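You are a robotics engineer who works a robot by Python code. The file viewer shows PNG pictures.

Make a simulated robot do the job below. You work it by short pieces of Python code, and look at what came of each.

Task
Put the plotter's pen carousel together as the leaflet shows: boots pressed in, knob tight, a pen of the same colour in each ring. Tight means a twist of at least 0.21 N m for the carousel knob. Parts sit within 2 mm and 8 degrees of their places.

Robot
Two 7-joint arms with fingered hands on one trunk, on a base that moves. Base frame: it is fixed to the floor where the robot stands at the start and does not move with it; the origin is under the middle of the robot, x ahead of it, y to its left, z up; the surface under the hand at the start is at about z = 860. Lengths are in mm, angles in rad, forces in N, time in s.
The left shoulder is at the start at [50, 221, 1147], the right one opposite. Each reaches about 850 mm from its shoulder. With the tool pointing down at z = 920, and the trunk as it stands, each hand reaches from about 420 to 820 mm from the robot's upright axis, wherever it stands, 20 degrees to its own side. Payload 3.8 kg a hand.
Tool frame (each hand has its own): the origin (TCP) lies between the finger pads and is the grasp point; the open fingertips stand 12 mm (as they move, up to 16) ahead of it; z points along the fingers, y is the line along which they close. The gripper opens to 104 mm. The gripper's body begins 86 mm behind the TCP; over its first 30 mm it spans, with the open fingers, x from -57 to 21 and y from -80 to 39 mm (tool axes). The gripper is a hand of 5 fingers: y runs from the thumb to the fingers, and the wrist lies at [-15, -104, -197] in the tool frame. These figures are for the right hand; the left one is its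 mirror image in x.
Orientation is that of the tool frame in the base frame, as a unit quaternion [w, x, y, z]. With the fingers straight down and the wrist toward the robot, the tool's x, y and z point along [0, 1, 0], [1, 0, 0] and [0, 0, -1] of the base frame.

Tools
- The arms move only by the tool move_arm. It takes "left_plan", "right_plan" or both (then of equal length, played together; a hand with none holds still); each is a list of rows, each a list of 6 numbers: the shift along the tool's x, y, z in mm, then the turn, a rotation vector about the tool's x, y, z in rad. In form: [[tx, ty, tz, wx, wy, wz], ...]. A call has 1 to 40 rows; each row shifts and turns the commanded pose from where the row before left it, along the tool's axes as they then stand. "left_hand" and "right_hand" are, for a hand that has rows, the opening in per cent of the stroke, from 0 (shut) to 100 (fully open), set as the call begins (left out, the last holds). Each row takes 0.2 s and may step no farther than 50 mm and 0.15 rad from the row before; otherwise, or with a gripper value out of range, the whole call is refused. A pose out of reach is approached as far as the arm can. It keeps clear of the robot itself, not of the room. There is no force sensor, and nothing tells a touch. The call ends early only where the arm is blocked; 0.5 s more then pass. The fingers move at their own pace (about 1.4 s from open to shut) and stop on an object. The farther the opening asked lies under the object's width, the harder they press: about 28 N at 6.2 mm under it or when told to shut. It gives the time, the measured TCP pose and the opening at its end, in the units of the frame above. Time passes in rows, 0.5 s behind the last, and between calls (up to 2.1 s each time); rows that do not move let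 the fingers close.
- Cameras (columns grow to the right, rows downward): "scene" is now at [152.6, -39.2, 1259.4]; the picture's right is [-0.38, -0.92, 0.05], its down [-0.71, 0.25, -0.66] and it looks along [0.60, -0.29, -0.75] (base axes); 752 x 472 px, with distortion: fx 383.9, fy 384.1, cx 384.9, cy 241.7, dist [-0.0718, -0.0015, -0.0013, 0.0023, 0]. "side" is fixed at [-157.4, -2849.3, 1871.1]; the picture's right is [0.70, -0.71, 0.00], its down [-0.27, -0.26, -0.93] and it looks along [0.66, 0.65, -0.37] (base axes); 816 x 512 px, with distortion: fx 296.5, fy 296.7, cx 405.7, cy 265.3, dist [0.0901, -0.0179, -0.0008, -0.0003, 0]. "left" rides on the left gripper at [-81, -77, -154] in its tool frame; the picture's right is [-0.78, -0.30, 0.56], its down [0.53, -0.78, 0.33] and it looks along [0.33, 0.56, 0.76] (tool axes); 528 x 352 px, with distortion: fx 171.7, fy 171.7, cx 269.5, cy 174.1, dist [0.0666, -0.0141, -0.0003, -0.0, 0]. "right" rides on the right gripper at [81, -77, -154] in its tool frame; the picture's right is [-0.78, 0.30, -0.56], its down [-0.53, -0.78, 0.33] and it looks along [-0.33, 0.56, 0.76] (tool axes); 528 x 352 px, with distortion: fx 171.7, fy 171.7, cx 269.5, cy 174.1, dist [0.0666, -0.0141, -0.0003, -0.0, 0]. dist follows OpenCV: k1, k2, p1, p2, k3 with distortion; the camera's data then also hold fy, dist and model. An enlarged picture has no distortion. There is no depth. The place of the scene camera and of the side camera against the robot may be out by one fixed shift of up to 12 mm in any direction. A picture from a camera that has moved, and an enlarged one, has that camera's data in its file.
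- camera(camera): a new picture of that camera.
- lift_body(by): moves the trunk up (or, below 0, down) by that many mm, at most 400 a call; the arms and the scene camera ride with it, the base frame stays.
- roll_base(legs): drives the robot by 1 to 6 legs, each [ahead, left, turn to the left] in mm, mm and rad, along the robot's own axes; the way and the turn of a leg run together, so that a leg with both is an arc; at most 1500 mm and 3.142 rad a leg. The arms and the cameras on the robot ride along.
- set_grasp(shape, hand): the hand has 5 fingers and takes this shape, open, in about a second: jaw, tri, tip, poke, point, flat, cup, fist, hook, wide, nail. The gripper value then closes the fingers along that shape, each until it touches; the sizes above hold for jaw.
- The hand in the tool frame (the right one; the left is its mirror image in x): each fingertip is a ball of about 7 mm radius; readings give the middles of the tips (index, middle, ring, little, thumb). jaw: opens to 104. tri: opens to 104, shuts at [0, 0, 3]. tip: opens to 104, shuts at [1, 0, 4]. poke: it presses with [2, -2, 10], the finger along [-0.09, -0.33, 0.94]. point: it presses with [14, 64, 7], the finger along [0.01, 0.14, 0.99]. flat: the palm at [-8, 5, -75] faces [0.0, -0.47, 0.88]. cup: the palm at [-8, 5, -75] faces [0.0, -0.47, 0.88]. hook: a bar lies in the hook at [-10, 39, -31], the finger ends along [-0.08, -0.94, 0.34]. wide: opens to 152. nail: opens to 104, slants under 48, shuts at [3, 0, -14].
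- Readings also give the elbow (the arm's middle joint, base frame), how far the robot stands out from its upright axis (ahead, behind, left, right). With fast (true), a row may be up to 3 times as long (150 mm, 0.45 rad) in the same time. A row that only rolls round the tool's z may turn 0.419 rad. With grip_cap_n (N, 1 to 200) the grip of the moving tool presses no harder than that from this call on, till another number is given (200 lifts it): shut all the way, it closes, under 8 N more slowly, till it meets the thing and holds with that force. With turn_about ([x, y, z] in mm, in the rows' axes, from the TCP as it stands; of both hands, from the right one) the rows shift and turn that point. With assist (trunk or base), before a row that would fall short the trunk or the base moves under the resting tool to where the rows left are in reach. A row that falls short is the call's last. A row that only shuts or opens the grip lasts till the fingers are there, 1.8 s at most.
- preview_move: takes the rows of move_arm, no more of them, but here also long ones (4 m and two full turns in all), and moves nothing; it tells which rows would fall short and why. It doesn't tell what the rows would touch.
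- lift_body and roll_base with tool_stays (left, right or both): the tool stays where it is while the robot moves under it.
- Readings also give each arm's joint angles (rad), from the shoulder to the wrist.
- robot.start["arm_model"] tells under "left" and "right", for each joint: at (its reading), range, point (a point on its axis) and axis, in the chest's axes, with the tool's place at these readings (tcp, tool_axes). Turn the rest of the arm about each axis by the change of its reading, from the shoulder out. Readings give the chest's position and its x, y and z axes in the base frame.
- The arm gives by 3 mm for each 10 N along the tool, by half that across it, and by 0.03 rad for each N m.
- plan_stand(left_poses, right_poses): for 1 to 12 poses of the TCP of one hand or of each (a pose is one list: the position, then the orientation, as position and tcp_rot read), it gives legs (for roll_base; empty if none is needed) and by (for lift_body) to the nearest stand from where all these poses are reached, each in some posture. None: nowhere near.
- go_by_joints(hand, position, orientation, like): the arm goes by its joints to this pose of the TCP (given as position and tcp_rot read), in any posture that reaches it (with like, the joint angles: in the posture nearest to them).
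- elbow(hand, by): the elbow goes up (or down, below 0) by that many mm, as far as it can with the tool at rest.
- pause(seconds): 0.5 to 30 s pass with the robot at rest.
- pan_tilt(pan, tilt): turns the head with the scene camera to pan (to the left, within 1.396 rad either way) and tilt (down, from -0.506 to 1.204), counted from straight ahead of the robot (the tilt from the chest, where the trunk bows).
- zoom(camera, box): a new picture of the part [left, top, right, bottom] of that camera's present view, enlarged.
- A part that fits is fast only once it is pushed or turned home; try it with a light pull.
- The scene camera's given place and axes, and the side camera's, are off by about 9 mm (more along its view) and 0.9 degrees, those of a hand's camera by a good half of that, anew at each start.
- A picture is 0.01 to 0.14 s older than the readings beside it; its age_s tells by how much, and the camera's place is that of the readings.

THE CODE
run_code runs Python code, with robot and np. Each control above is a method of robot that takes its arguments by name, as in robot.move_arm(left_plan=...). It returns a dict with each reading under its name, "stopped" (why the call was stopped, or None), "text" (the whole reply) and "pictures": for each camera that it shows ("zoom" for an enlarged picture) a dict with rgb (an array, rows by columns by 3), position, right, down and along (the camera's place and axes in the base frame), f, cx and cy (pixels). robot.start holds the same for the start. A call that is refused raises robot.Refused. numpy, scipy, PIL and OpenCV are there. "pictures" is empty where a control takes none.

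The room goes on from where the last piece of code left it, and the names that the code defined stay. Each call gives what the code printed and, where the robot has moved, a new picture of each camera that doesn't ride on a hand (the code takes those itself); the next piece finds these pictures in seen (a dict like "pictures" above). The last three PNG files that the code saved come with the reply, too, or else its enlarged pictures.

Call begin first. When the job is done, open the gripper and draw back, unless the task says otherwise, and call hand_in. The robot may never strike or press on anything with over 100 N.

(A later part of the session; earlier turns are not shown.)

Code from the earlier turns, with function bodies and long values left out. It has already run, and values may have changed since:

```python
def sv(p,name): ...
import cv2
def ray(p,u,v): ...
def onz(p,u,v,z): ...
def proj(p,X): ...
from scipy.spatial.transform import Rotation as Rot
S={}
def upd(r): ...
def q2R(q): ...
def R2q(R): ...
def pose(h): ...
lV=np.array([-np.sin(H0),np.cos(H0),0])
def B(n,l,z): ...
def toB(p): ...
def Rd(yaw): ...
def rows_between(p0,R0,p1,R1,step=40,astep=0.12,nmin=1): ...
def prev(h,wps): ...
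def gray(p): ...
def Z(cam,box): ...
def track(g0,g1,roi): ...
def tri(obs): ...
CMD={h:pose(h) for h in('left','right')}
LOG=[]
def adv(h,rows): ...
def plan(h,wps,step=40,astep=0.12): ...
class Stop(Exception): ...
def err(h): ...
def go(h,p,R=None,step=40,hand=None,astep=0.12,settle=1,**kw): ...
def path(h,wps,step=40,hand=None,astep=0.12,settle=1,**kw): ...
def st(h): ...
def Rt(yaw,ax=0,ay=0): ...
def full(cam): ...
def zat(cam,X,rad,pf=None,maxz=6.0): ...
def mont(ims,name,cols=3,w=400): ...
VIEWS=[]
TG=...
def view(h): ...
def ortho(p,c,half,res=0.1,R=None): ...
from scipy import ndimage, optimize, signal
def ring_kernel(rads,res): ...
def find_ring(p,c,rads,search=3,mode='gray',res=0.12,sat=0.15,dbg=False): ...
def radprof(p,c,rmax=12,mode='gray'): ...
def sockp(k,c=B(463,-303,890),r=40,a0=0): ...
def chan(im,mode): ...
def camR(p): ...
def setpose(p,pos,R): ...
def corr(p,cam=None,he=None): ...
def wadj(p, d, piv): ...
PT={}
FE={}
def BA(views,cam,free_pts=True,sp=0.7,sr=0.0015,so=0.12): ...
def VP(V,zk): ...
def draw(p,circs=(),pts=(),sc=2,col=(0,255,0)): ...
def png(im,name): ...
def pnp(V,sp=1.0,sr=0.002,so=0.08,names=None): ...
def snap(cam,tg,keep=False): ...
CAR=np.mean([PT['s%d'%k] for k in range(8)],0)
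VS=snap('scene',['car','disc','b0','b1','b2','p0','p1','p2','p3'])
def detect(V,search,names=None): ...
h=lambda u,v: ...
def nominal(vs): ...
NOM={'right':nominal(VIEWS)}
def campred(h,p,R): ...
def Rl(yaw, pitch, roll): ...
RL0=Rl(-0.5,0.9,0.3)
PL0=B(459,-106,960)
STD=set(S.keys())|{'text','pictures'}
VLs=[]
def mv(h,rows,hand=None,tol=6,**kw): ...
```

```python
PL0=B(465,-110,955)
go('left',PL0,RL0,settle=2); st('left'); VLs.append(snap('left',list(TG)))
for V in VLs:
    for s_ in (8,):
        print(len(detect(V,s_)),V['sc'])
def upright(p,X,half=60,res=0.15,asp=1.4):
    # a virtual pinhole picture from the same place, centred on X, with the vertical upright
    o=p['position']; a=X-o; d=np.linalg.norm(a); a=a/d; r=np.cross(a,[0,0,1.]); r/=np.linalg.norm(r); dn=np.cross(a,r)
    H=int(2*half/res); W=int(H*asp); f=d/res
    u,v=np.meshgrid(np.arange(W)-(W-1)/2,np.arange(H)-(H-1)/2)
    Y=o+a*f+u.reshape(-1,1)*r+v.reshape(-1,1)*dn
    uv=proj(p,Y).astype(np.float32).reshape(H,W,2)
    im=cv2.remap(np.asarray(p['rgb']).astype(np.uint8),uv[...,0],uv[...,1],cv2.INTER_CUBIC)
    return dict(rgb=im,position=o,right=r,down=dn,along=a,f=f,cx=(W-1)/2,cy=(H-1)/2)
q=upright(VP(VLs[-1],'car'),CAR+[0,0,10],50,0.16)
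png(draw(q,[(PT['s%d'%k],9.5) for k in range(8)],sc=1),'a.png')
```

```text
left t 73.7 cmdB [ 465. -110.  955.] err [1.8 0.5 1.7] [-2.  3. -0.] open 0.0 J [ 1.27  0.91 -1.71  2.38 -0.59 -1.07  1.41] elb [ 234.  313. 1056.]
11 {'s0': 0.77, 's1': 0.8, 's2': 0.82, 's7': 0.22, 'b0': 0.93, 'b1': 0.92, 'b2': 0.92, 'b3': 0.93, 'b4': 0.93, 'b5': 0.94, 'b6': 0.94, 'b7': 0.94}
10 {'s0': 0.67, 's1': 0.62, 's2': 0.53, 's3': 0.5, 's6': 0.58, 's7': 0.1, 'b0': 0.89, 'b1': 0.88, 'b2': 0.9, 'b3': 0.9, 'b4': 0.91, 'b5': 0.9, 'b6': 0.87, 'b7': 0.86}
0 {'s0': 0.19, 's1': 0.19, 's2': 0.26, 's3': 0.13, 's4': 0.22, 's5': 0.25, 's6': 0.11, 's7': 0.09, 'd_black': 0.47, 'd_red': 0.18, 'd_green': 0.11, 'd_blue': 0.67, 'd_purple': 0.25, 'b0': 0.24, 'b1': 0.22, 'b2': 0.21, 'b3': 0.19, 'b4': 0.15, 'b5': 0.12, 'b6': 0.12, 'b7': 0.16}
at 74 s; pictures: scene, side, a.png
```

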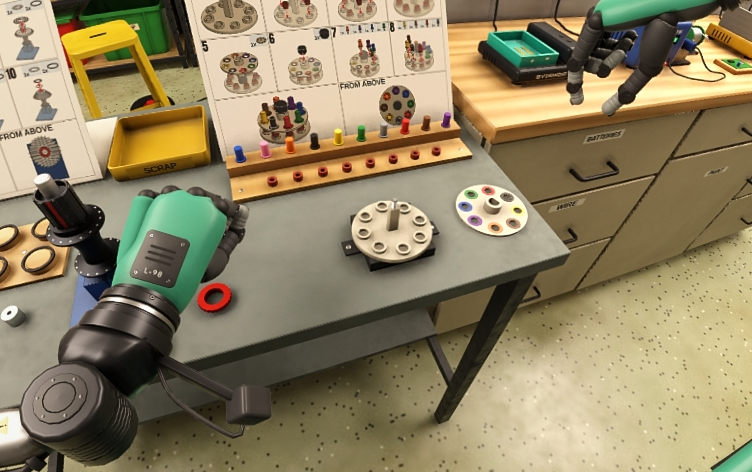

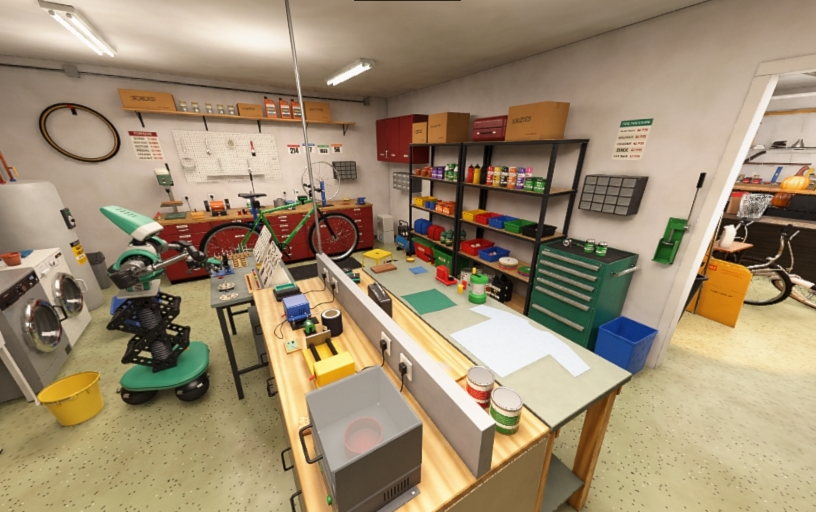

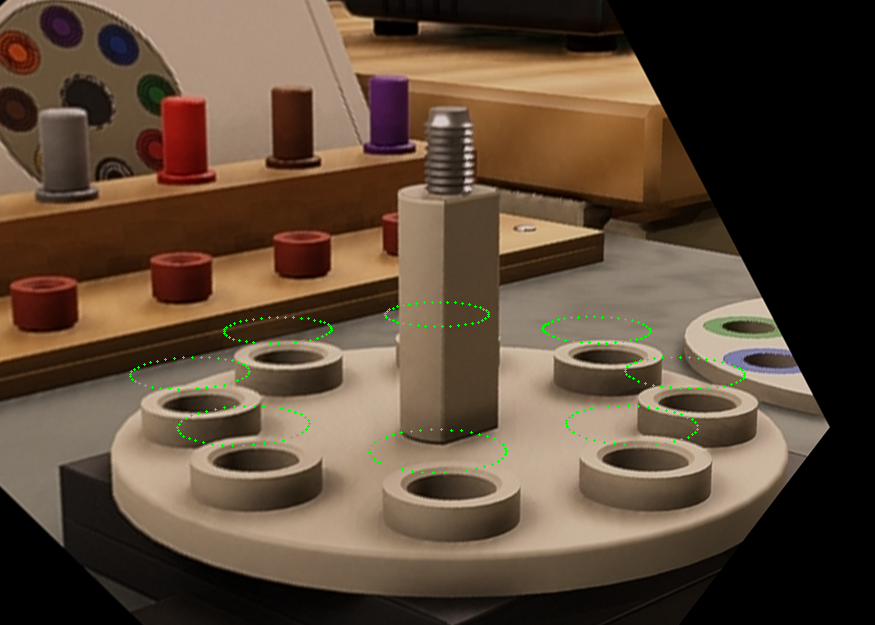

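```python
BA(VLs[:2],'left',free_pts=False)
for V in VLs: print(len(detect(V,5,[n for n in FE if n[0]!='d'])),V['sc'])
BA([V for V in VLs if V['obs']],'left',free_pts=False)
for V in VLs: print(len(detect(V,2,[n for n in FE if n[0]!='d'])),V['sc'])
BA([V for V in VLs if V['obs']],'left',free_pts=False)
q=upright(VP(VLs[-1],'car'),CAR+[0,0,10],50,0.13)
png(draw(q,[(PT['s%d'%k],9.5) for k in range(8)]+[(PT['b%d'%k],7.5) for k in range(8)]+[(CAR+[0,0,-5],53),(CAR+[0,0,35],8),(CAR+[0,0,48],3)],sc=1),'a.png')
```

```text
HE [-1.16 -1.85  0.69] [ 1.62 -1.61  0.3 ] sd [0.59 0.57 0.52 1.16 1.24 1.15] res med/90/max [0.03 0.08 0.12] n 21 pose sd [0.25 0.66 0.17] [0.66 0.33 0.38]
11 {'s0': 0.75, 's1': 0.78, 's2': 0.79, 's7': 0.21, 'b0': 0.92, 'b1': 0.91, 'b2': 0.92, 'b3': 0.93, 'b4': 0.93, 'b5': 0.93, 'b6': 0.93, 'b7': 0.95}
13 {'s0': 0.72, 's1': 0.72, 's2': 0.62, 's3': 0.58, 's6': 0.68, 's7': 0.09, 'b0': 0.89, 'b1': 0.88, 'b2': 0.89, 'b3': 0.9, 'b4': 0.91, 'b5': 0.89, 'b6': 0.86, 'b7': 0.85}
0 {'s0': 0.54, 's1': 0.4, 's2': 0.43, 's3': 0.39, 's4': 0.47, 's5': 0.61, 's6': 0.63, 's7': 0.08, 'b0': 0.23, 'b1': 0.22, 'b2': 0.23, 'b3': 0.24, 'b4': 0.23, 'b5': 0.19, 'b6': 0.22, 'b7': 0.24}
HE [-1.37 -2.1   0.82] [ 0.9  -0.98  0.38] sd [0.58 0.56 0.52 1.14 1.2  1.13] res med/90/max [0.03 0.1  0.19] n 24 pose sd [0.21 0.69 0.16] [0.78 0.35 0.22]
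11 {'s0': 0.75, 's1': 0.78, 's2': 0.78, 's7': 0.14, 'b0': 0.92, 'b1': 0.91, 'b2': 0.92, 'b3': 0.93, 'b4': 0.93, 'b5': 0.93, 'b6': 0.93, 'b7': 0.95}
13 {'s0': 0.72, 's1': 0.73, 's2': 0.62, 's3': 0.59, 's6': 0.68, 's7': 0.09, 'b0': 0.89, 'b1': 0.88, 'b2': 0.89, 'b3': 0.9, 'b4': 0.91, 'b5': 0.9, 'b6': 0.86, 'b7': 0.85}
0 {'s0': 0.02, 's1': 0.07, 's2': 0.01, 's3': 0.03, 's4': 0.03, 's5': 0.04, 's6': 0.02, 's7': 0.05, 'b0': 0.21, 'b1': 0.18, 'b2': 0.17, 'b3': 0.14, 'b4': 0.15, 'b5': 0.17, 'b6': 0.19, 'b7': 0.05}
HE [-1.36 -2.08  0.82] [ 0.92 -0.99  0.36] sd [0.58 0.56 0.52 1.14 1.2  1.13] res med/90/max [0.03 0.11 0.19] n 24 pose sd [0.21 0.68 0.16] [0.75 0.33 0.22]
at 74 s; pictures: a.png
```

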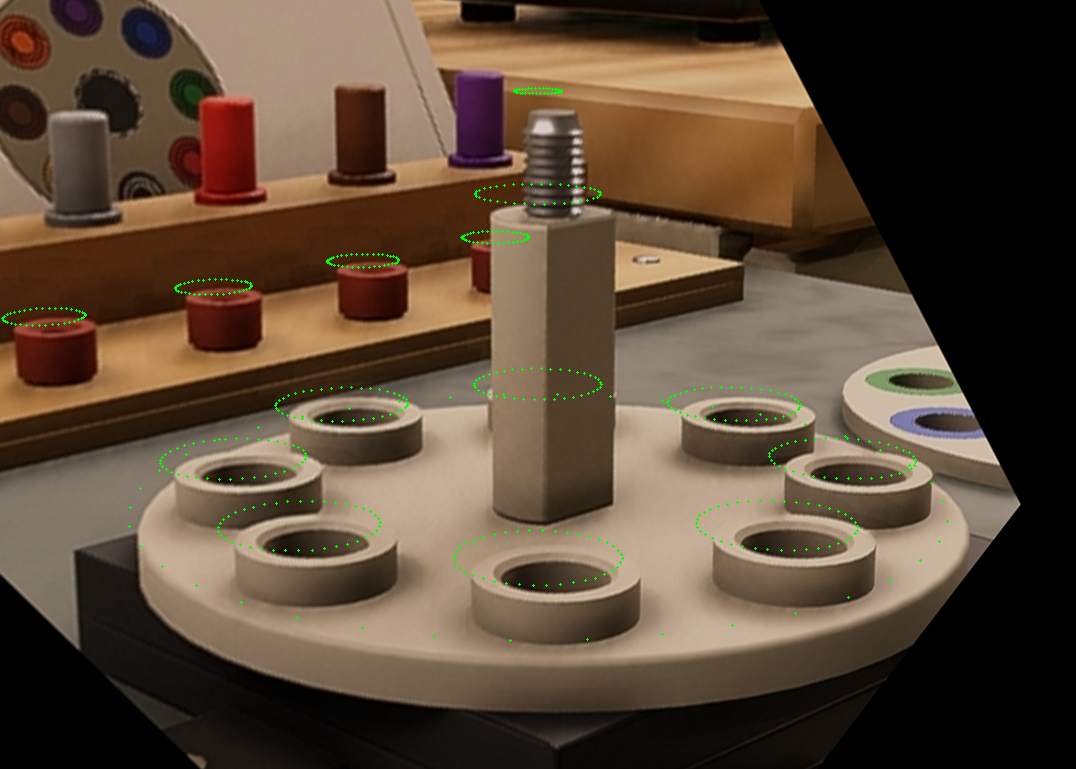

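```python
UP=np.array([0,0,1.])
def basis(a):
    e1=np.cross(lV,a); e1/=np.linalg.norm(e1); return e1,np.cross(a,e1)
def cyl_edges(o,c,a,r,h,top='all',bot=True,side=True,n=36,ns=6):
    """c: centre of top face, a: axis (up), h: length downward. returns points, outward helper points"""
    e1,e2=basis(a); t=np.linspace(0,2*np.pi,n,endpoint=False); d=np.outer(np.cos(t),e1)+np.outer(np.sin(t),e2); tg=np.outer(-np.sin(t),e1)+np.outer(np.cos(t),e2)
    w=o-c; wp=w-a*(w@a); D=np.linalg.norm(wp); wp=wp/max(D,1e-6); ca=min(r/max(D,1e-6),1)
    front=d@wp>ca
    X=[];T=[];O=[];K=[]
    if top:
        m={'all':np.ones(n,bool),'back':~front,'front':front}[top]
        X.append(c+r*d[m]);T.append(tg[m]);O.append(d[m]);K+=[0 if f else 1 for f in front[m]]
    if bot:
        X.append(c-a*h+r*d[front]);T.append(tg[front]);O.append(d[front]);K+=[2]*front.sum()
    if side and ca<1:
        s=np.cross(a,wp); sa=np.sqrt(1-ca*ca)
        for sg in(1,-1):
            dd=wp*ca+sg*s*sa; zz=np.linspace(0.12,0.88,ns)*h
            X.append(c+r*dd-np.outer(zz,a));T.append(np.tile(a,(ns,1)));O.append(np.tile(dd,(ns,1)));K+=[3]*ns
    return np.vstack(X),np.vstack(T),np.vstack(O),np.array(K)
def occluded(o,X,cyls,eps=0.4):
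    occ=np.zeros(len(X),bool); d=o-X; L=np.linalg.norm(d,axis=1,keepdims=True); d=d/L
    ts=np.r_[np.arange(1.5,20,1.0),np.arange(20,120,2.5)]
    Y=X[:,None]+d[:,None]*ts[None,:,None]
    for c,a,r,h in cyls:
        w=Y-c; z=w@a; rr=np.linalg.norm(w-z[...,None]*a,axis=2)
        occ|=((z<-eps*0)&(z>-h)&(rr<r-eps*0)).any(1)
    return occ
def prep(p,sig=1.0):
    key='_f%.1f'%sig
    if key not in p: p[key]=cv2.GaussianBlur(np.log(np.asarray(p['rgb']).astype(np.float32)+20),(0,0),sig)
    return p[key]
def measure(p,X,T,O,rng,feat=None,thr=0.012,gate=None):
    """search along the image normal, rng in mm. returns measured uv, normals, weights, px per mm"""
    f=prep(p); uv=proj(p,X); t=proj(p,X+0.2*T)-uv; nrm=np.c_[-t[:,1],t[:,0]]; nrm/=np.linalg.norm(nrm,axis=1,keepdims=True)+1e-12
    nrm*=np.sign(np.sum((proj(p,X+0.2*O)-uv)*nrm,1,keepdims=True)+1e-12)
    ppm=p['f']/((X-p['position'])@p['along']); R=int(np.ceil(rng*ppm.mean()))+4; s=np.arange(-R,R+0.01,0.5)
    U=uv[:,None]+nrm[:,None]*s[None,:,None]; H,W=f.shape[:2]
    ok=(U[...,0].min(1)>1)&(U[...,0].max(1)<W-2)&(U[...,1].min(1)>1)&(U[...,1].max(1)<H-2)
    pr=cv2.remap(f,U[...,0].astype(np.float32),U[...,1].astype(np.float32),cv2.INTER_LINEAR)
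    g=np.gradient(pr,0.5,axis=1)
    sc=np.linalg.norm(g,axis=2)/1.732 if feat is None else g@np.array(feat,np.float32)
    wgt=np.exp(-0.5*(s[None]/(rng*ppm[:,None]*0.8+0.5))**2)
    pk=np.zeros_like(sc,bool); pk[:,6:-6]=(sc[:,6:-6]>=sc[:,5:-7])&(sc[:,6:-6]>sc[:,7:-5])&(sc[:,6:-6]>thr)
    if gate is not None:
        pk&=gate(np.roll(pr,6,1),np.roll(pr,-6,1))
    v=np.where(pk,np.sqrt(np.abs(sc))*wgt,0); i=v.argmax(1); k=np.arange(len(X)); ok&=v[k,i]>0; i=np.clip(i,1,len(s)-2)
    a,b,c=sc[k,i-1],sc[k,i],sc[k,i+1]; ds=s[i]+0.5*np.clip(0.5*(a-c)/(a-2*b+c-1e-12),-1,1)
    return uv+nrm*ds[:,None],nrm,ok,ppm
def robust(e,c=2.0): return e/np.sqrt(1+(e/c)**2)**0.95
GEO=dict(sock_h=5.0,plate_r=53.0,plate_h=6.0,shaft_top=35.0,stud_top=48.0)
STATE=dict(boots=[],spacer=False,disc=False,knob=False,pens={})
def scene_cyls():
    cy=[(PT['s%d'%k],UP,9.5,5.0) for k in range(8)]+[(CAR+UP*GEO['shaft_top'],UP,8,GEO['shaft_top']+5),(CAR+UP*GEO['stud_top'],UP,4,14)]
    cy+=[(PT['s%d'%k]+UP*10,UP,7.5,10) for k in STATE['boots']]
    return cy
def car_edges(o,extra_occ=()):
    E=[cyl_edges(o,PT['s%d'%k],UP,9.5,GEO['sock_h'],bot=False,n=28,ns=4) for k in range(8)]
    E.append(cyl_edges(o,CAR-UP*(GEO['sock_h']+0.8),UP,GEO['plate_r'],GEO['plate_h']-1.6,top=None,bot=False,ns=6))
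    X,T,O,K=[np.concatenate(x) for x in zip(*E)]
    m=~occluded(o,X,scene_cyls()+list(extra_occ)); return X[m],T[m],O[m]
def fitcam(V,zk='car',edges=None,rngs=(2.5,1.2,0.6,0.4),sp=1.5,sr=0.002,extra_occ=(),keepobs=True):
    edges=edges or car_edges; piv=V['read'][0]; base=corr(V['z'][zk]); prep(base); x=V.get('d',np.zeros(6))/[1,1,1,.01,.01,.01]
    for rng in rngs:
        p=wadj(base,x*[1,1,1,.01,.01,.01],piv); X,T,O=edges(p['position'],extra_occ)
        uv,nr,ok,ppm=measure(p,X,T,O,rng); X,uv,nr,ppm=X[ok],uv[ok],nr[ok],ppm[ok]; sg=max(0.12,rng/5)
        def res(x,raw=False):
            e=np.sum((proj(wadj(base,x*[1,1,1,.01,.01,.01],piv),X)-uv)*nr,1)/ppm
            return e if raw else np.r_[robust(e/sg)*0.5,x[:3]/sp,x[3:]*.01/sr]
        x=optimize.least_squares(res,x,method='lm').x
    V['d']=x*[1,1,1,.01,.01,.01]; e=np.abs(res(x,True)); V['q']=(int((e<0.2).sum()),len(ok),round(float(np.median(e)),2)); return V['q']
V=VLs[-1]; V['d']=np.r_[-1.9*q['right']+(-1.7)*q['down'],0,0,0]
print(fitcam(V),V['d'][:3],V['d'][3:]*1000)
q=upright(VP(V,'car'),CAR+[0,0,10],50,0.13)
png(draw(q,[(PT['s%d'%k],9.5) for k in range(8)]+[(PT['s%d'%k]-UP*5,9.5,(255,0,0)) for k in (2,3,4)]+[(PT['b%d'%k],7.5) for k in range(8)]+[(PT['b%d'%k]-UP*9,7.5,(0,255,255)) for k in range(8)]+[(CAR+[0,0,-5],53),(CAR+[0,0,34],8),(CAR+[0,0,47],3)],sc=1),'a.png')
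for W_ in (VIEWS[4],VIEWS[6],VS):
    W2=dict(W_); d0=VP(W_,'car'); W2['d']=W_['d']+[0.7,-0.6,0.3,0,0,0]; print(fitcam(W2),(proj(VP(W2,'car'),CAR)-proj(d0,CAR))/(d0['f']/np.linalg.norm(CAR-d0['position'])),VP(W2,'car')['position']-d0['position'])
```

```text
(217, 277, 0.09) [ 2.35 -0.04  1.71] [2.2  2.15 0.28]
(261, 300, 0.08) [[ 0.16 -0.05]] [-0.01 -0.11 -0.73]
(260, 300, 0.09) [[ 0.17 -0.07]] [ 0.16 -0.11 -0.72]
(226, 281, 0.06) [[ 0.03 -0.3 ]] [ 0.95 -0.89 -0.28]
at 74 s; pictures: a.png
```

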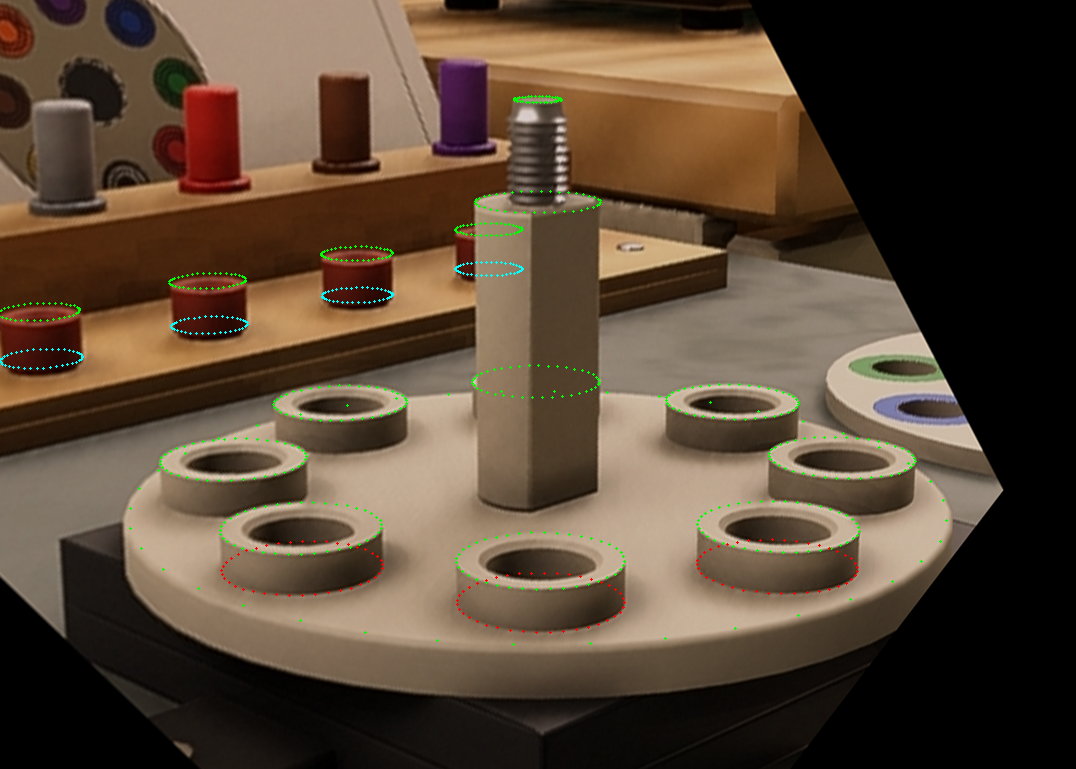

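```python
GEO.update(shaft_top=34.0,stud_top=47.0,plate_r=52.7)
DL=VLs[-1]['d'].copy(); PLref=VP(VLs[-1],'full')
def tool_from_cam(V):
    """true tool pose from the fitted hand-camera pose"""
    p=V['full']; piv=V['read'][0]; d=V.get('d',np.zeros(6)); dR=Rot.from_rotvec(d[3:]).as_matrix(); t,Rc,_=NOM[V['h']]
    R=camR(p)@Rc.T; pos=p['position']-R@t
    return piv+dR@(pos-piv)+d[:3], dR@R
NOM['right']=(np.array([81,-77,-154.3]),NOM['right'][1],0)
def lsnap(tg):
    V=snap('left',tg); p=corr(V['full'],'left'); piv=V['read'][0]
    dR=camR(PLref)@camR(p).T; V['d']=np.r_[PLref['position']-piv-dR@(p['position']-piv),Rot.from_matrix(dR).as_rotvec()]; return V
go('right',CAR+B(0,0,75),Rd(0.75),settle=2); st('right')
ims=[]
for sh,op in (('tip',15),('tri',15),('nail',15)):
    upd(robot.set_grasp(shape=sh,hand='right')); mv('right',[[0]*6]*2,hand=op); print(sh,S['right_opening'],S['right_fingertips'])
    T=CMD['right'][0]; V=lsnap({'t':(T+[0,0,20],60)}); q=upright(VP(V,'t'),T+[0,0,25],50,0.22,1.2)
    p,R=pose('right'); tips=[p+R@np.array(x) for x in S['right_fingertips']]
    a=draw(q,[],tips+[T],sc=1)
    V=snap('scene',{'t':(T+[0,0,20],60)}); q=upright(VP(V,'t'),T+[0,0,25],50,0.22,1.2)
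    ims.append(np.vstack([a,draw(q,[],tips+[T],sc=1)]))
png(np.hstack(ims),'a.png')
```

```text
right t 75.6 cmdB [ 461.5 -309.2  964.7] err [-3.1  3.2  1.6] [2. 6. 1.] open 21.5 J [ 1.26  1.26 -1.03  2.15  1.46 -1.09  0.11] elb [ 160. -611. 1110.]
tip 15.2 [[1.1, 13.8, 3.7], [-8.5, -4.1, -46.3], [-24.5, -6.7, -55.3], [-37.1, -7.3, -62.4], [0.8, -16.1, 2.5]]
tri 15.0 [[9.0, 14.3, 4.3], [-9.0, 14.8, 3.6], [-24.5, -6.7, -55.3], [-37.1, -7.3, -62.4], [0.1, -14.6, 3.5]]
nail 15.5 [[2.8, 16.1, -13.4], [-8.7, -3.9, -46.7], [-24.5, -6.7, -55.3], [-36.3, -7.8, -61.9], [2.3, -15.8, -14.6]]
at 85 s; pictures: scene, side, a.png
```

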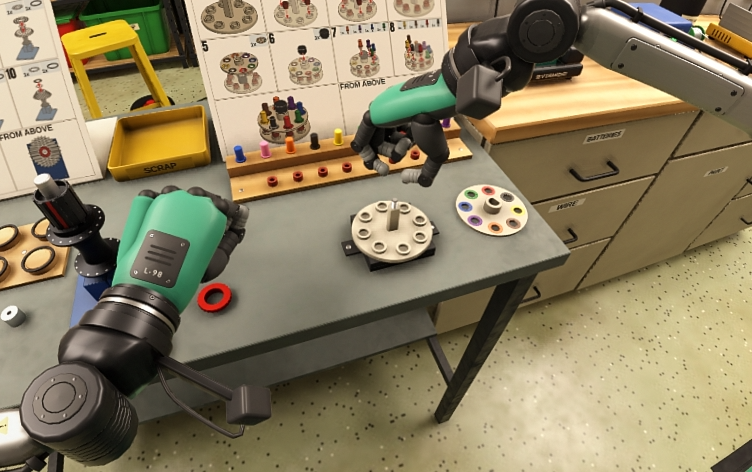

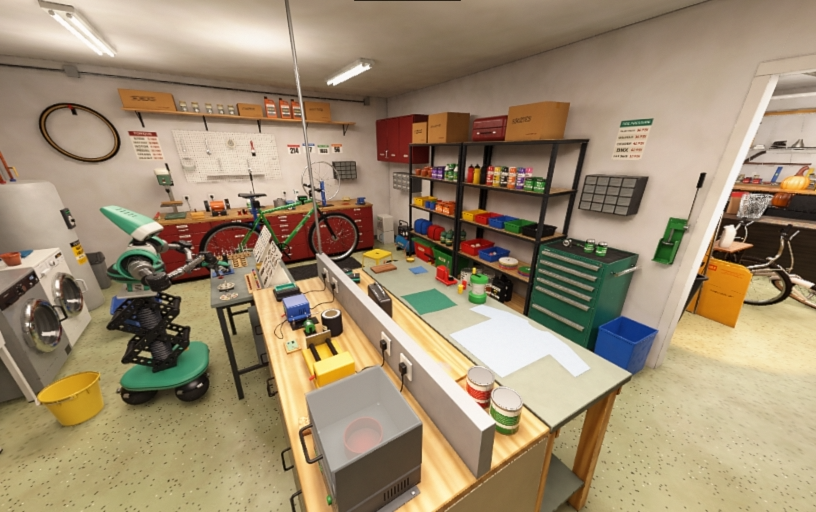

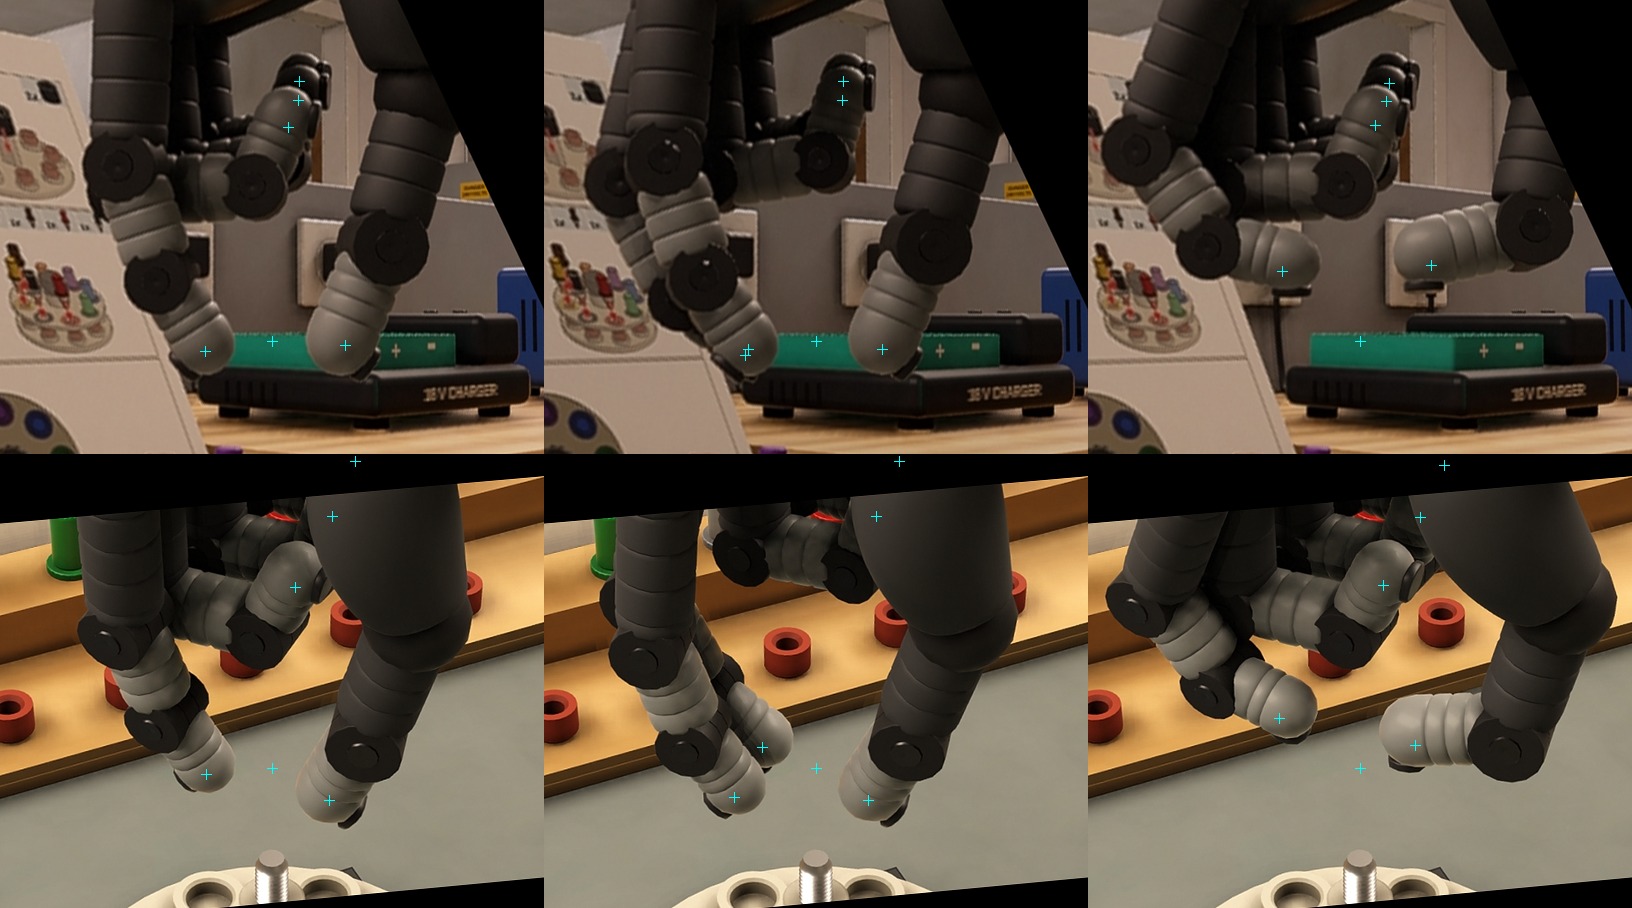

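```python
upd(robot.set_grasp(shape='tri',hand='right'))
def look(T=None,rad=45,scene=False,extra=None):
    """right-hand and left-hand views, with poses fitted on the carousel"""
    tg={'car':TG['car']}; T=CMD['right'][0] if T is None else T; tg['t']=(T,rad)
    VR=snap('right',tg); VR['d']=np.zeros(6); fitcam(VR,rngs=(3,2,1,0.5,0.4),sp=1.0,sr=0.0015)
    VL=lsnap(tg); fitcam(VL,rngs=(1.5,0.8,0.4),sp=2.5,sr=0.003)
    out=[VR,VL]
    if scene:
        V3=snap('scene',tg); V3['d']=np.zeros(6); fitcam(V3,rngs=(2.5,1.5,0.8,0.4),sp=1.5,sr=0.002); out.append(V3)
    return out
def drawballs(q,balls,im=None,col=(0,255,0)):
    im=np.ascontiguousarray(q['rgb']).copy() if im is None else im
    for X,r in balls:
        u,v=proj(q,X)[0]; rp=r*q['f']/((X-q['position'])@q['along'])
        for a in np.linspace(0,2*np.pi,36,endpoint=False): cv2.circle(im,(int(round(u+rp*np.cos(a))),int(round(v+rp*np.sin(a)))),1,col,-1)
    return im
ims=[];HV=[]
for yaw in (0.75,2.0,-0.5):
    go('right',CAR+B(0,0,80),Rd(yaw),hand=20,settle=3); st('right')
    VR,VL,V3=look(scene=True); p,R=tool_from_cam(VR); print(VR['q'],VL['q'],V3['q'],'true-cmd',toB(p-CMD['right'][0]),toB(Rot.from_matrix(R@CMD['right'][1].T).as_rotvec())*1000,S['right_fingertips'], 'left moved',VP(VL,'car')['position']-PLref['position'])
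    ft=np.array(S['right_fingertips']); balls=[(p+R@ft[0],6.8),(p+R@ft[1],6.8),(p+R@ft[4],7.8)]
    HV.append((VR,VL,V3,p,R,ft))
    ims.append(np.vstack([drawballs(upright(VP(V,'t'),p+[0,0,3],20,0.12,1.5),balls) for V in (VL,V3,VR)]))
png(np.hstack(ims),'a.png')
```

```text
right t 87.8 cmdB [ 461.5 -309.2  969.7] err [-1.3  1.2  1.3] [2. 6. 1.] open 30.9 J [ 1.27  1.26 -1.02  2.15  1.47 -1.1   0.1 ] elb [ 157. -611. 1113.]
(228, 296, 0.1) (217, 276, 0.09) (227, 282, 0.06) true-cmd [-1.7   1.59  0.46] [1.77 3.03 3.83] [[9.3, 23.0, 3.9], [-8.3, 21.9, 4.3], [-24.6, -7.0, -55.9], [-36.3, -7.8, -61.9], [-0.2, -20.8, 2.7]] left moved [ 0.15 -0.13  0.2 ]
right t 91.0 cmdB [ 461.5 -309.2  969.7] err [-0.7 -0.6  1.1] [2. 1. 2.] open 20.9 J [ 1.35  0.92 -1.03  1.61  2.   -1.67 -1.27] elb [ 238. -558. 1093.]
(238, 300, 0.09) (211, 276, 0.09) (227, 282, 0.06) true-cmd [-1.03 -0.32  0.87] [0.77 2.25 2.05] [[9.1, 17.3, 4.2], [-8.9, 17.0, 4.2], [-25.3, -6.6, -55.0], [-37.1, -8.2, -60.9], [0.2, -18.3, 2.3]] left moved [ 0.38 -0.3   0.15]
right t 95.8 cmdB [ 461.5 -309.2  969.7] err [-1.  -0.9  0.8] [ 2. -3.  0.] open 20.9 J [ 1.38  0.97 -1.16  2.26  0.85 -1.85  1.57] elb [ 231. -570. 1095.]
(242, 300, 0.09) (212, 276, 0.09) (226, 282, 0.06) true-cmd [-0.62 -0.76  0.69] [ 6.52 -1.14  1.78] [[9.1, 17.3, 4.2], [-8.9, 17.0, 4.2], [-25.3, -6.6, -55.0], [-37.1, -8.2, -60.9], [0.2, -18.3, 2.3]] left moved [ 0.21 -0.32  0.28]
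at 96 s; pictures: scene, side, a.png
```

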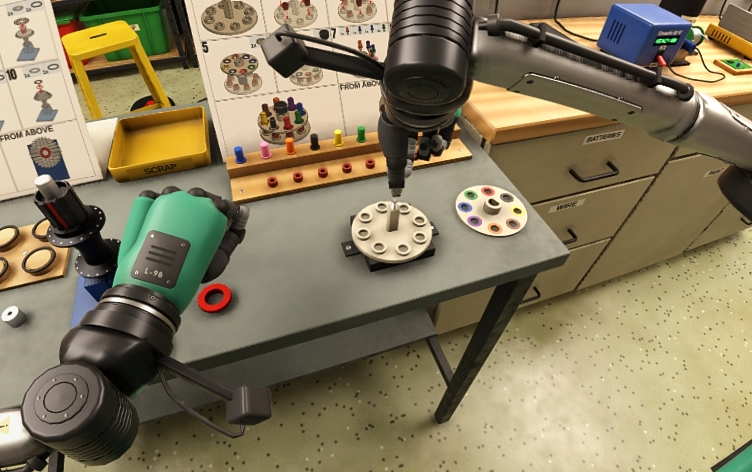

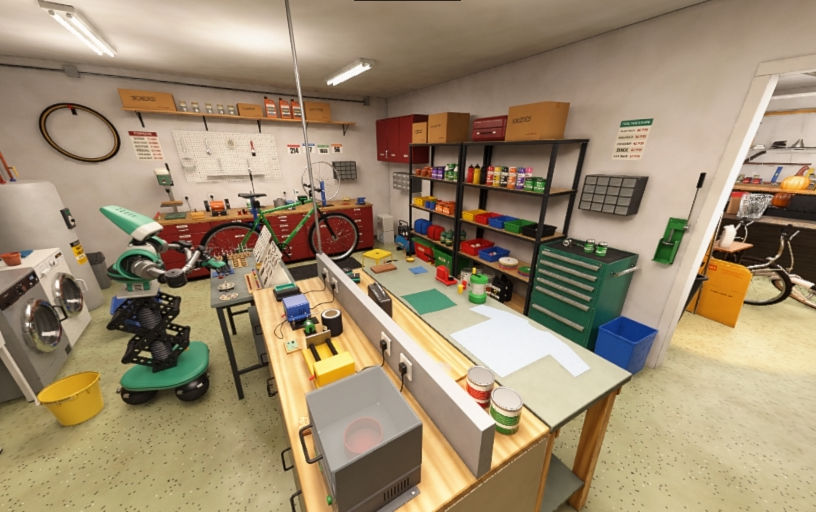

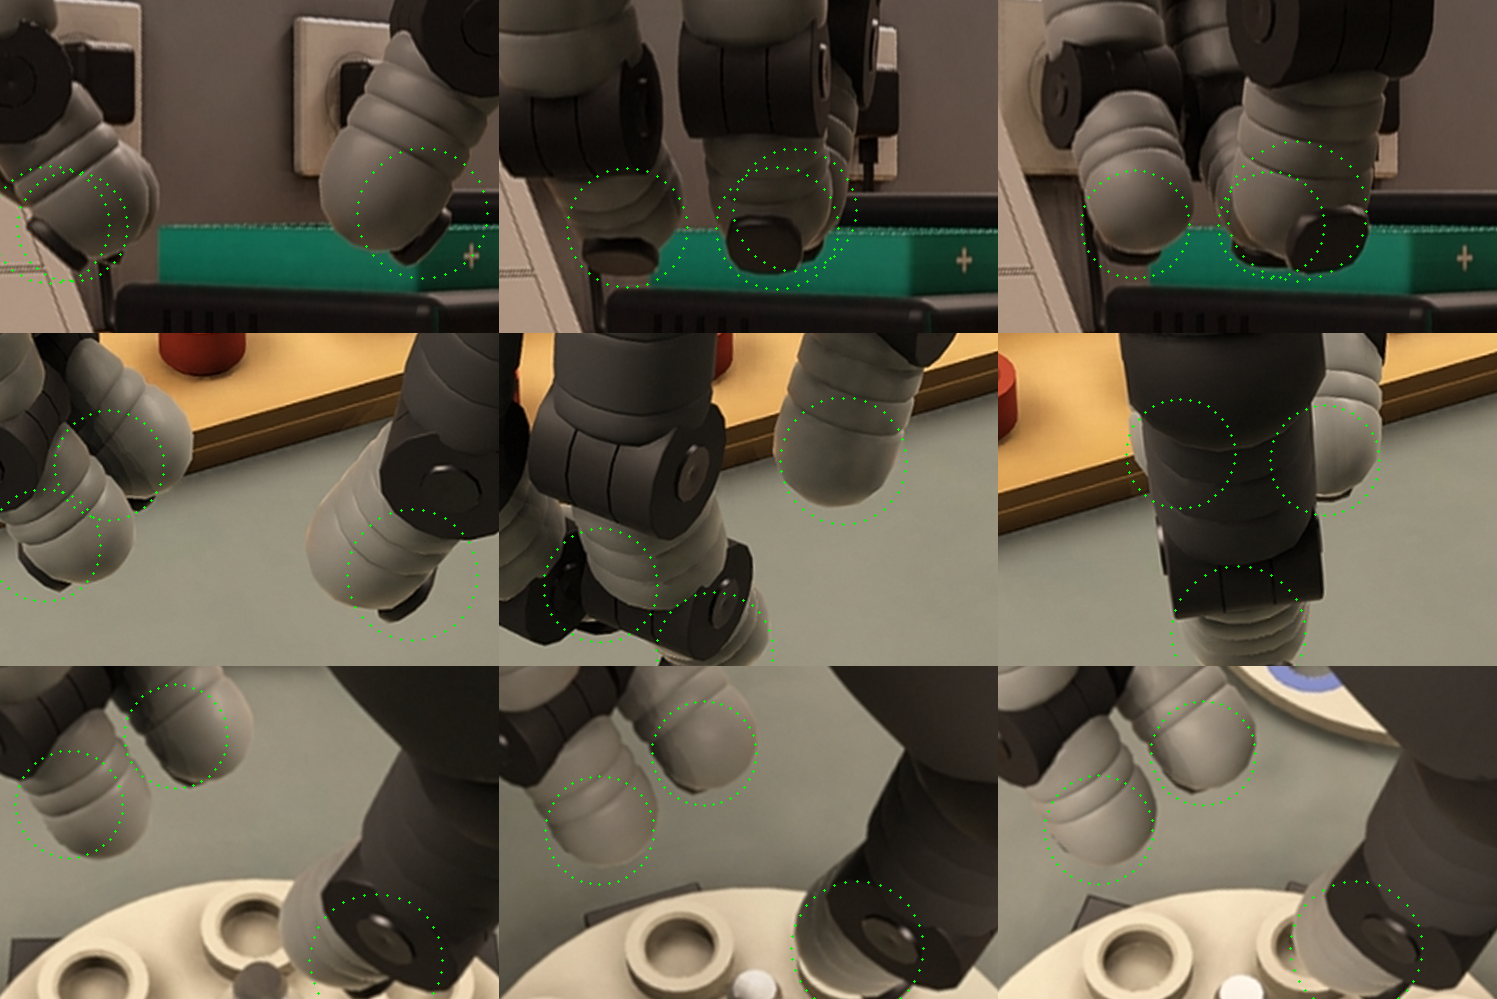

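```python
PENS=['blue','pink','orange','black','yellow','green','grey','red','brown','purple']
for k,c in enumerate(PENS): PT['p_'+c]=B(662.6-0.89*k,-138.3-38.93*k,914.4)
PG=dict(r=6.0,h=20.6,cr=8.0,ch=2.0)
def pen_edges(o,c,a=UP,g=None):
    g=g or PG
    E=[cyl_edges(o,c-a*0.5,a,g['r']-0.25,0,top='back',bot=False,side=False,n=24),cyl_edges(o,c,a,g['r'],g['h'],top=None,bot=False,ns=8),cyl_edges(o,c-a*g['h'],a,g['cr'],g['ch'],top='back',side=False,n=28)]
    X,T,O,K=[np.concatenate(x) for x in zip(*E)]
    m=~occluded(o,X,[(c-a*0.8,a,g['r']-0.3,g['h'])]); return X[m],T[m],O[m]
def fitmodel(pics,model,x0,sig,rngs=(2,1,0.5,0.35),feat=None,gate=None,verbose=False):
    """model(x,o)->X,T,O with a fixed number of points for small changes of x"""
    x=np.array(x0,float); x0=x.copy(); sig=np.array(sig,float)
    for rng in rngs:
        M=[]
        for p in pics:
            o=p['position']; X,T,O=model(x,o); uv,nr,ok,ppm=measure(p,X,T,O,rng,feat=feat,gate=gate)
            J=[]
            for i in range(len(x)):
                for h in (1e-5,-1e-5,1e-6):
                    dx=np.zeros(len(x)); dx[i]=h*max(sig[i],1e-3); X2=model(x+dx,o)[0]
                    if len(X2)==len(X): break
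                J.append(np.sum((proj(p,X2)-proj(p,X))*nr,1)/ppm/dx[i] if len(X2)==len(X) else np.zeros(len(X)))
            M.append((np.sum((proj(p,X)-uv)*nr,1)[ok]/ppm[ok],np.array(J).T[ok],len(X)))
        e=np.concatenate([m[0] for m in M]); J=np.vstack([m[1] for m in M]); sg=max(0.1,rng/5); dx=np.zeros(len(x))
        for it in range(15):
            w=0.25/sg**2/(1+((e+J@dx)/sg/1.5)**2)**(1 if it<5 else 2)
            Hh=J.T@(J*w[:,None])+np.diag(1/sig**2); dx=-np.linalg.solve(Hh,J.T@(w*e)+(x-x0)/sig**2)
        x=x+dx
    q=[(int((np.abs(m[0]+m[1]@dx)<0.2).sum()),m[2]) for m in M]
    return x,np.sqrt(np.diag(np.linalg.inv(Hh))),q
def inview(p,X,m=25):
    u,v=proj(p,X)[0]; H,W=p['rgb'].shape[:2]; return m<u<W-m and m<v<H-m
for V in VIEWS+[VS]:
    for z in V['z'].values(): prep(z)
for k,c in enumerate(PENS):
    pics=[]
    for V in VIEWS[6:8]+VIEWS[10:18]+[VS]:
        for zk in ('p0','p1','p2','p3'):
            if zk in V['z'] and np.linalg.norm(TG[zk][0]-PT['p_'+c])<60 and inview(VP(V,zk),PT['p_'+c]-UP*10,40): pics.append(VP(V,zk)); break
    x,sd,q=fitmodel(pics,lambda x,o:pen_edges(o,x[:3],UP,dict(r=x[3],h=x[4],cr=x[5],ch=2)),np.r_[PT['p_'+c],6,20.6,8],[1,1,1,.3,1,.5],rngs=(1.2,0.8,0.5,0.35))
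    print(c,toB(x[:3]),x[3:],q); PT['p_'+c]=x[:3]
```

```text
blue [ 664.22 -138.33  914.34] [ 5.85 21.09  8.15] [(47, 49), (46, 49), (31, 49), (33, 49), (27, 49), (25, 49), (44, 49), (41, 50), (28, 49), (40, 49)]
pink [ 663.31 -177.37  914.39] [ 5.9  21.11  8.31] [(36, 50), (38, 49), (23, 49), (25, 49), (24, 50), (6, 49), (38, 49), (40, 49), (42, 51), (36, 49)]
orange [ 662.42 -216.28  914.54] [ 5.85 21.22  8.26] [(35, 50), (42, 51), (35, 49), (15, 49), (32, 50), (26, 49), (39, 49), (38, 51), (33, 49), (39, 49), (36, 50)]
black [ 661.53 -255.23  914.41] [ 5.85 21.05  8.15] [(45, 49), (43, 49), (32, 50), (38, 49), (20, 49), (34, 49), (14, 50), (43, 49), (44, 51), (43, 49), (46, 49)]
yellow [ 660.54 -294.14  914.72] [ 5.69 21.57  8.04] [(38, 49), (31, 50), (11, 50), (20, 49), (2, 49), (18, 50), (16, 50), (31, 50), (35, 49), (40, 50), (43, 50)]
green [ 659.61 -333.15  914.47] [ 5.82 21.02  8.13] [(40, 49), (41, 50), (28, 50), (36, 50), (16, 49), (23, 50), (37, 49), (41, 50), (47, 49), (47, 50)]
grey [ 658.9  -372.1   914.54] [ 5.88 21.15  8.31] [(24, 49), (32, 49), (24, 50), (24, 49), (40, 51), (16, 50), (11, 49), (36, 49), (37, 50), (36, 49)]
red [ 657.88 -411.01  914.73] [ 5.85 21.23  8.18] [(7, 50), (37, 49), (35, 50), (12, 50), (35, 49), (27, 49), (31, 49), (39, 49), (40, 49)]
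brown [ 656.93 -449.84  914.75] [ 5.84 21.13  8.2 ] [(8, 49), (28, 49), (38, 49), (0, 49), (38, 49), (34, 49), (36, 49), (9, 50), (47, 50)]
purple [ 656.12 -488.83  914.78] [ 5.85 21.16  8.2 ] [(2, 49), (5, 50), (41, 49), (0, 49), (33, 49), (29, 49), (5, 49), (12, 49), (49, 50)]
at 96 s; pictures: none, as the robot has not moved
```

```python
PG.update(r=5.85,h=21.1,cr=8.2)
STATE['tray']=list(range(8)); STATE['rack']=list(PENS)
def world_edges(o,extra_occ=()):
    E=[]
    if not STATE['disc']:
        for k in range(8): E.append(cyl_edges(o,PT['s%d'%k],UP,9.5,5.0,bot=False,n=28,ns=4)[:3])
    for k in STATE['tray']:
        E.append(cyl_edges(o,PT['b%d'%k],UP,7.5,9,bot=False,n=28,ns=4)[:3])
    for c in STATE['rack']: E.append(pen_edges(o,PT['p_'+c]))
    E+=[f(o) for f in STATE.get('more',[])]
    X,T,O=[np.concatenate(x) for x in zip(*E)]
    near=np.linalg.norm(X-CAR,axis=1)<90; m=np.ones(len(X),bool); m[near]=~occluded(o,X[near],scene_cyls()+list(extra_occ))
    return X[m],T[m],O[m]
def fitcam(V,rngs=(2.5,1.5,0.8,0.5,0.35),sp=1.0,sr=0.0015,extra_occ=(),keys=None):
    piv=V['read'][0]; keys=keys or list(V['z']); x=V.get('d',np.zeros(6)).copy(); x0=V.get('d0',np.zeros(6)); sig=np.r_[[sp]*3,[sr]*3]
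    for k in keys: prep(V['z'][k])
    base={k:corr(V['z'][k]) for k in keys}
    Xa,Ta,Oa=world_edges(wadj(base[keys[0]],x,piv)['position'],extra_occ)
    for rng in rngs:
        es=[];Js=[];used=np.zeros(len(Xa),bool)
        for k in sorted(keys,key=lambda k:-base[k]['f']):
            p=wadj(base[k],x,piv); H,W=p['rgb'].shape[:2]; uv=proj(p,Xa)
            m=~used&((Xa-p['position'])@p['along']>30)&(uv[:,0]>15)&(uv[:,0]<W-15)&(uv[:,1]>15)&(uv[:,1]<H-15)
            if m.sum()<3: continue
            used|=m; X=Xa[m]; uv,nr,ok,ppm=measure(p,X,Ta[m],Oa[m],rng); u0=proj(p,X)
            J=[np.sum((proj(wadj(base[k],x+np.eye(6)[i]*sig[i]*1e-3,piv),X)-u0)*nr,1)/ppm/(sig[i]*1e-3) for i in range(6)]
            es.append((np.sum((u0-uv)*nr,1)/ppm)[ok]); Js.append(np.array(J).T[ok])
        e=np.concatenate(es); J=np.vstack(Js); sg=max(0.12,rng/5); dx=np.zeros(6)
        for it in range(15):
            w=0.15/sg**2/(1+((e+J@dx)/sg/1.5)**2)**(1 if it<7 else 2)
            dx=-np.linalg.solve(J.T@(J*w[:,None])+np.diag(1/sig**2),J.T@(w*e)+(x-x0)/sig**2)
        x=x+dx
    V['d']=x; e=np.abs(e+J@dx); V['q']=(int((e<0.2).sum()),int(used.sum()),round(float(np.median(e)),2)); return V['q']
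def nearby(T):
    tg={'car':TG['car'],'t':(T,30)}
    if toB(T)[0]>560:
        l=toB(T)[1]
        for i,dl in enumerate((-70,0,70)):
            if -520<l+dl<-110: tg['n%d'%i]=(B(635,l+dl,895),50)
    return tg
def rlook(T=None,tg=None,**kw):
    T=CMD['right'][0] if T is None else T
    V=snap('right',tg or nearby(T)); V['d']=np.zeros(6); fitcam(V,**kw); V['tool']=tool_from_cam(V); return V
def llook(T=None,tg=None,**kw):
    global PLref
    T=CMD['right'][0] if T is None else T
    V=lsnap(tg or nearby(T)); V['d0']=V['d'].copy(); fitcam(V,rngs=(1.5,0.8,0.5,0.35),sp=0.7,sr=0.001,**kw); return V
def slook(T=None,tg=None,**kw):
    T=CMD['right'][0] if T is None else T
    V=snap('scene',tg or nearby(T)); V['d']=np.zeros(6); fitcam(V,sp=1.0,sr=0.002,**kw); return V
def rep(V):
    p,R=V['tool']; print('q',V['q'],'true',toB(p),'true-cmd',toB(p-CMD['right'][0]),'rot',toB(Rot.from_matrix(R@CMD['right'][1].T).as_rotvec())*1000,'true-read',toB(p-V['read'][0]))
def tipballs(p,R,ids=(0,1,4)):
    ft=np.array(S['right_fingertips']); return [(p+R@(ft[i]+[0,0,-2.4]),7.6 if i==4 else 6.6) for i in ids]
YB=0.75
bk=3; Tb=PT['b%d'%bk]
path('right',[(CAR+B(30,0,85),Rd(YB)),(Tb+B(-10,0,85),Rd(YB)),(Tb+UP*22,Rd(YB),20)],hand=24,settle=2); st('right')
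VR=rlook(); rep(VR); VL=llook(); V3=slook(); print(VL['q'],V3['q'],V3['d'])
p,R=VR['tool']
def show(Vs,X,half=22,res=0.13,circs=(),balls=(),pts=(),asp=1.2,zk='t'):
    ims=[]
    for V in Vs:
        q=upright(VP(V,zk),X,half,res,asp); ims.append(drawballs(q,balls,draw(q,circs,pts,sc=1),(255,255,0)))
    return np.hstack(ims)
png(show([VL,V3,VR],Tb+UP*10,26,0.15,[(Tb,7.5)],tipballs(p,R)),'a.png')
```

```text
right t 100.1 cmdB [ 611.7 -293.1  904.3] err [-2.9  0.2 -0.2] [4. 5. 1.] open 25.6 J [ 1.31  0.81 -1.12  1.48  1.4  -1.05 -0.18] elb [ 257. -534. 1071.]
q (502, 810, 0.11) true [ 609.72 -292.08  904.56] true-cmd [-1.99  1.02  0.23] rot [3.68 4.18 0.84] true-read [0.89 0.81 0.46]
(629, 1011, 0.13) (782, 999, 0.09) [-0.94 -0.09 -0.94 -0.   -0.    0.  ]
at 100 s; pictures: scene, side, a.png
```

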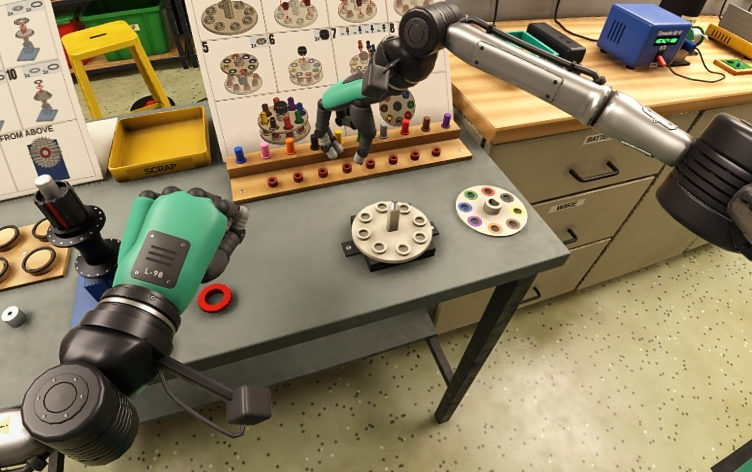

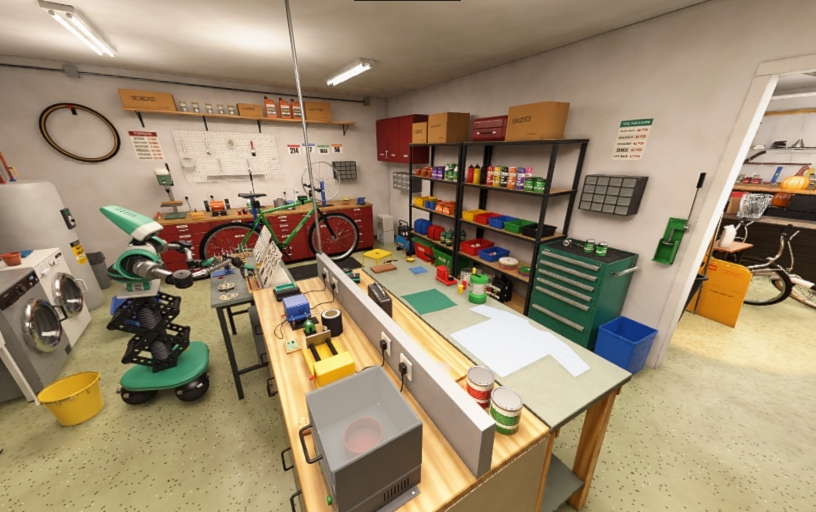

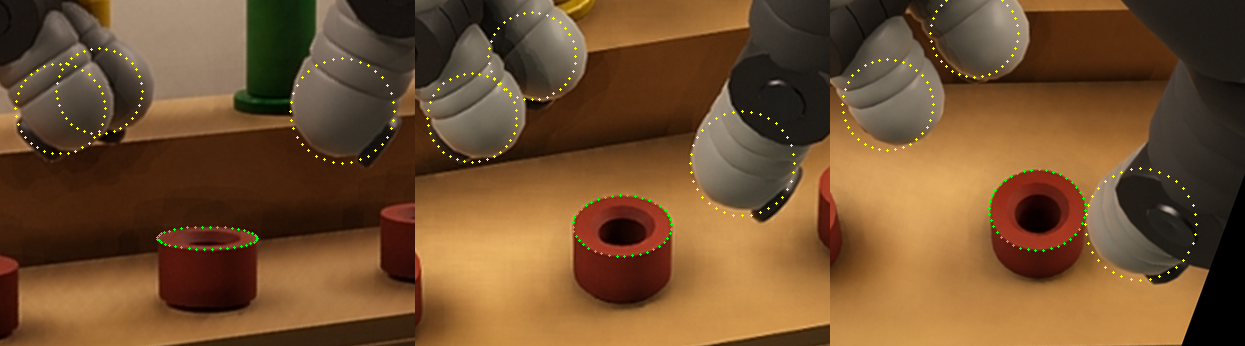

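```python
path('right',[(Tb+B(-5,0,85),Rd(YB)),(CAR+B(0,0,70),Rd(YB))],hand=22,settle=2)
def handviews(yaws,pos):
    out=[]
    for yaw in yaws:
        go('right',pos,Rd(yaw),settle=2); T=CMD['right'][0]; tg={'car':TG['car'],'t':(T+UP*30,75)}
        VR=rlook(tg={'car':TG['car']}); VL=llook(tg=tg); out.append((VL,VR['tool'],np.array(S['right_fingertips']),VR))
    return out
HT=handviews((0.76,1.55,2.3,0.0,-0.6),CAR+B(0,0,70)); st('right')
HQ=[upright(VP(VL,'t'),t[0]+UP*35,55,0.2,1.15) for VL,t,ft,_ in HT]
print(HT[0][2],HQ[0]['rgb'].shape)
png(np.hstack([HQ[0]['rgb'],HQ[1]['rgb']]),'a.png'); png(np.hstack([HQ[2]['rgb'],HQ[3]['rgb']]),'b.png'); png(HQ[4]['rgb'],'c.png')
```

```text
right t 113.1 cmdB [ 461.5 -309.2  959.7] err [-1.2 -1.   1.1] [ 1.  3. -1.] open 24.5 J [ 1.35  0.93 -1.15  2.24  0.81 -1.93  1.66] elb [ 239. -559. 1086.]
[[  9.2  17.7   4.5]
 [ -9.4  18.8   4. ]
 [-25.3  -6.6 -55. ]
 [-35.5  -7.8 -60.9]
 [ -0.1 -20.2   3.1]] (550, 632, 3)
at 113 s; pictures: scene, side, a.png, b.png, c.png
```

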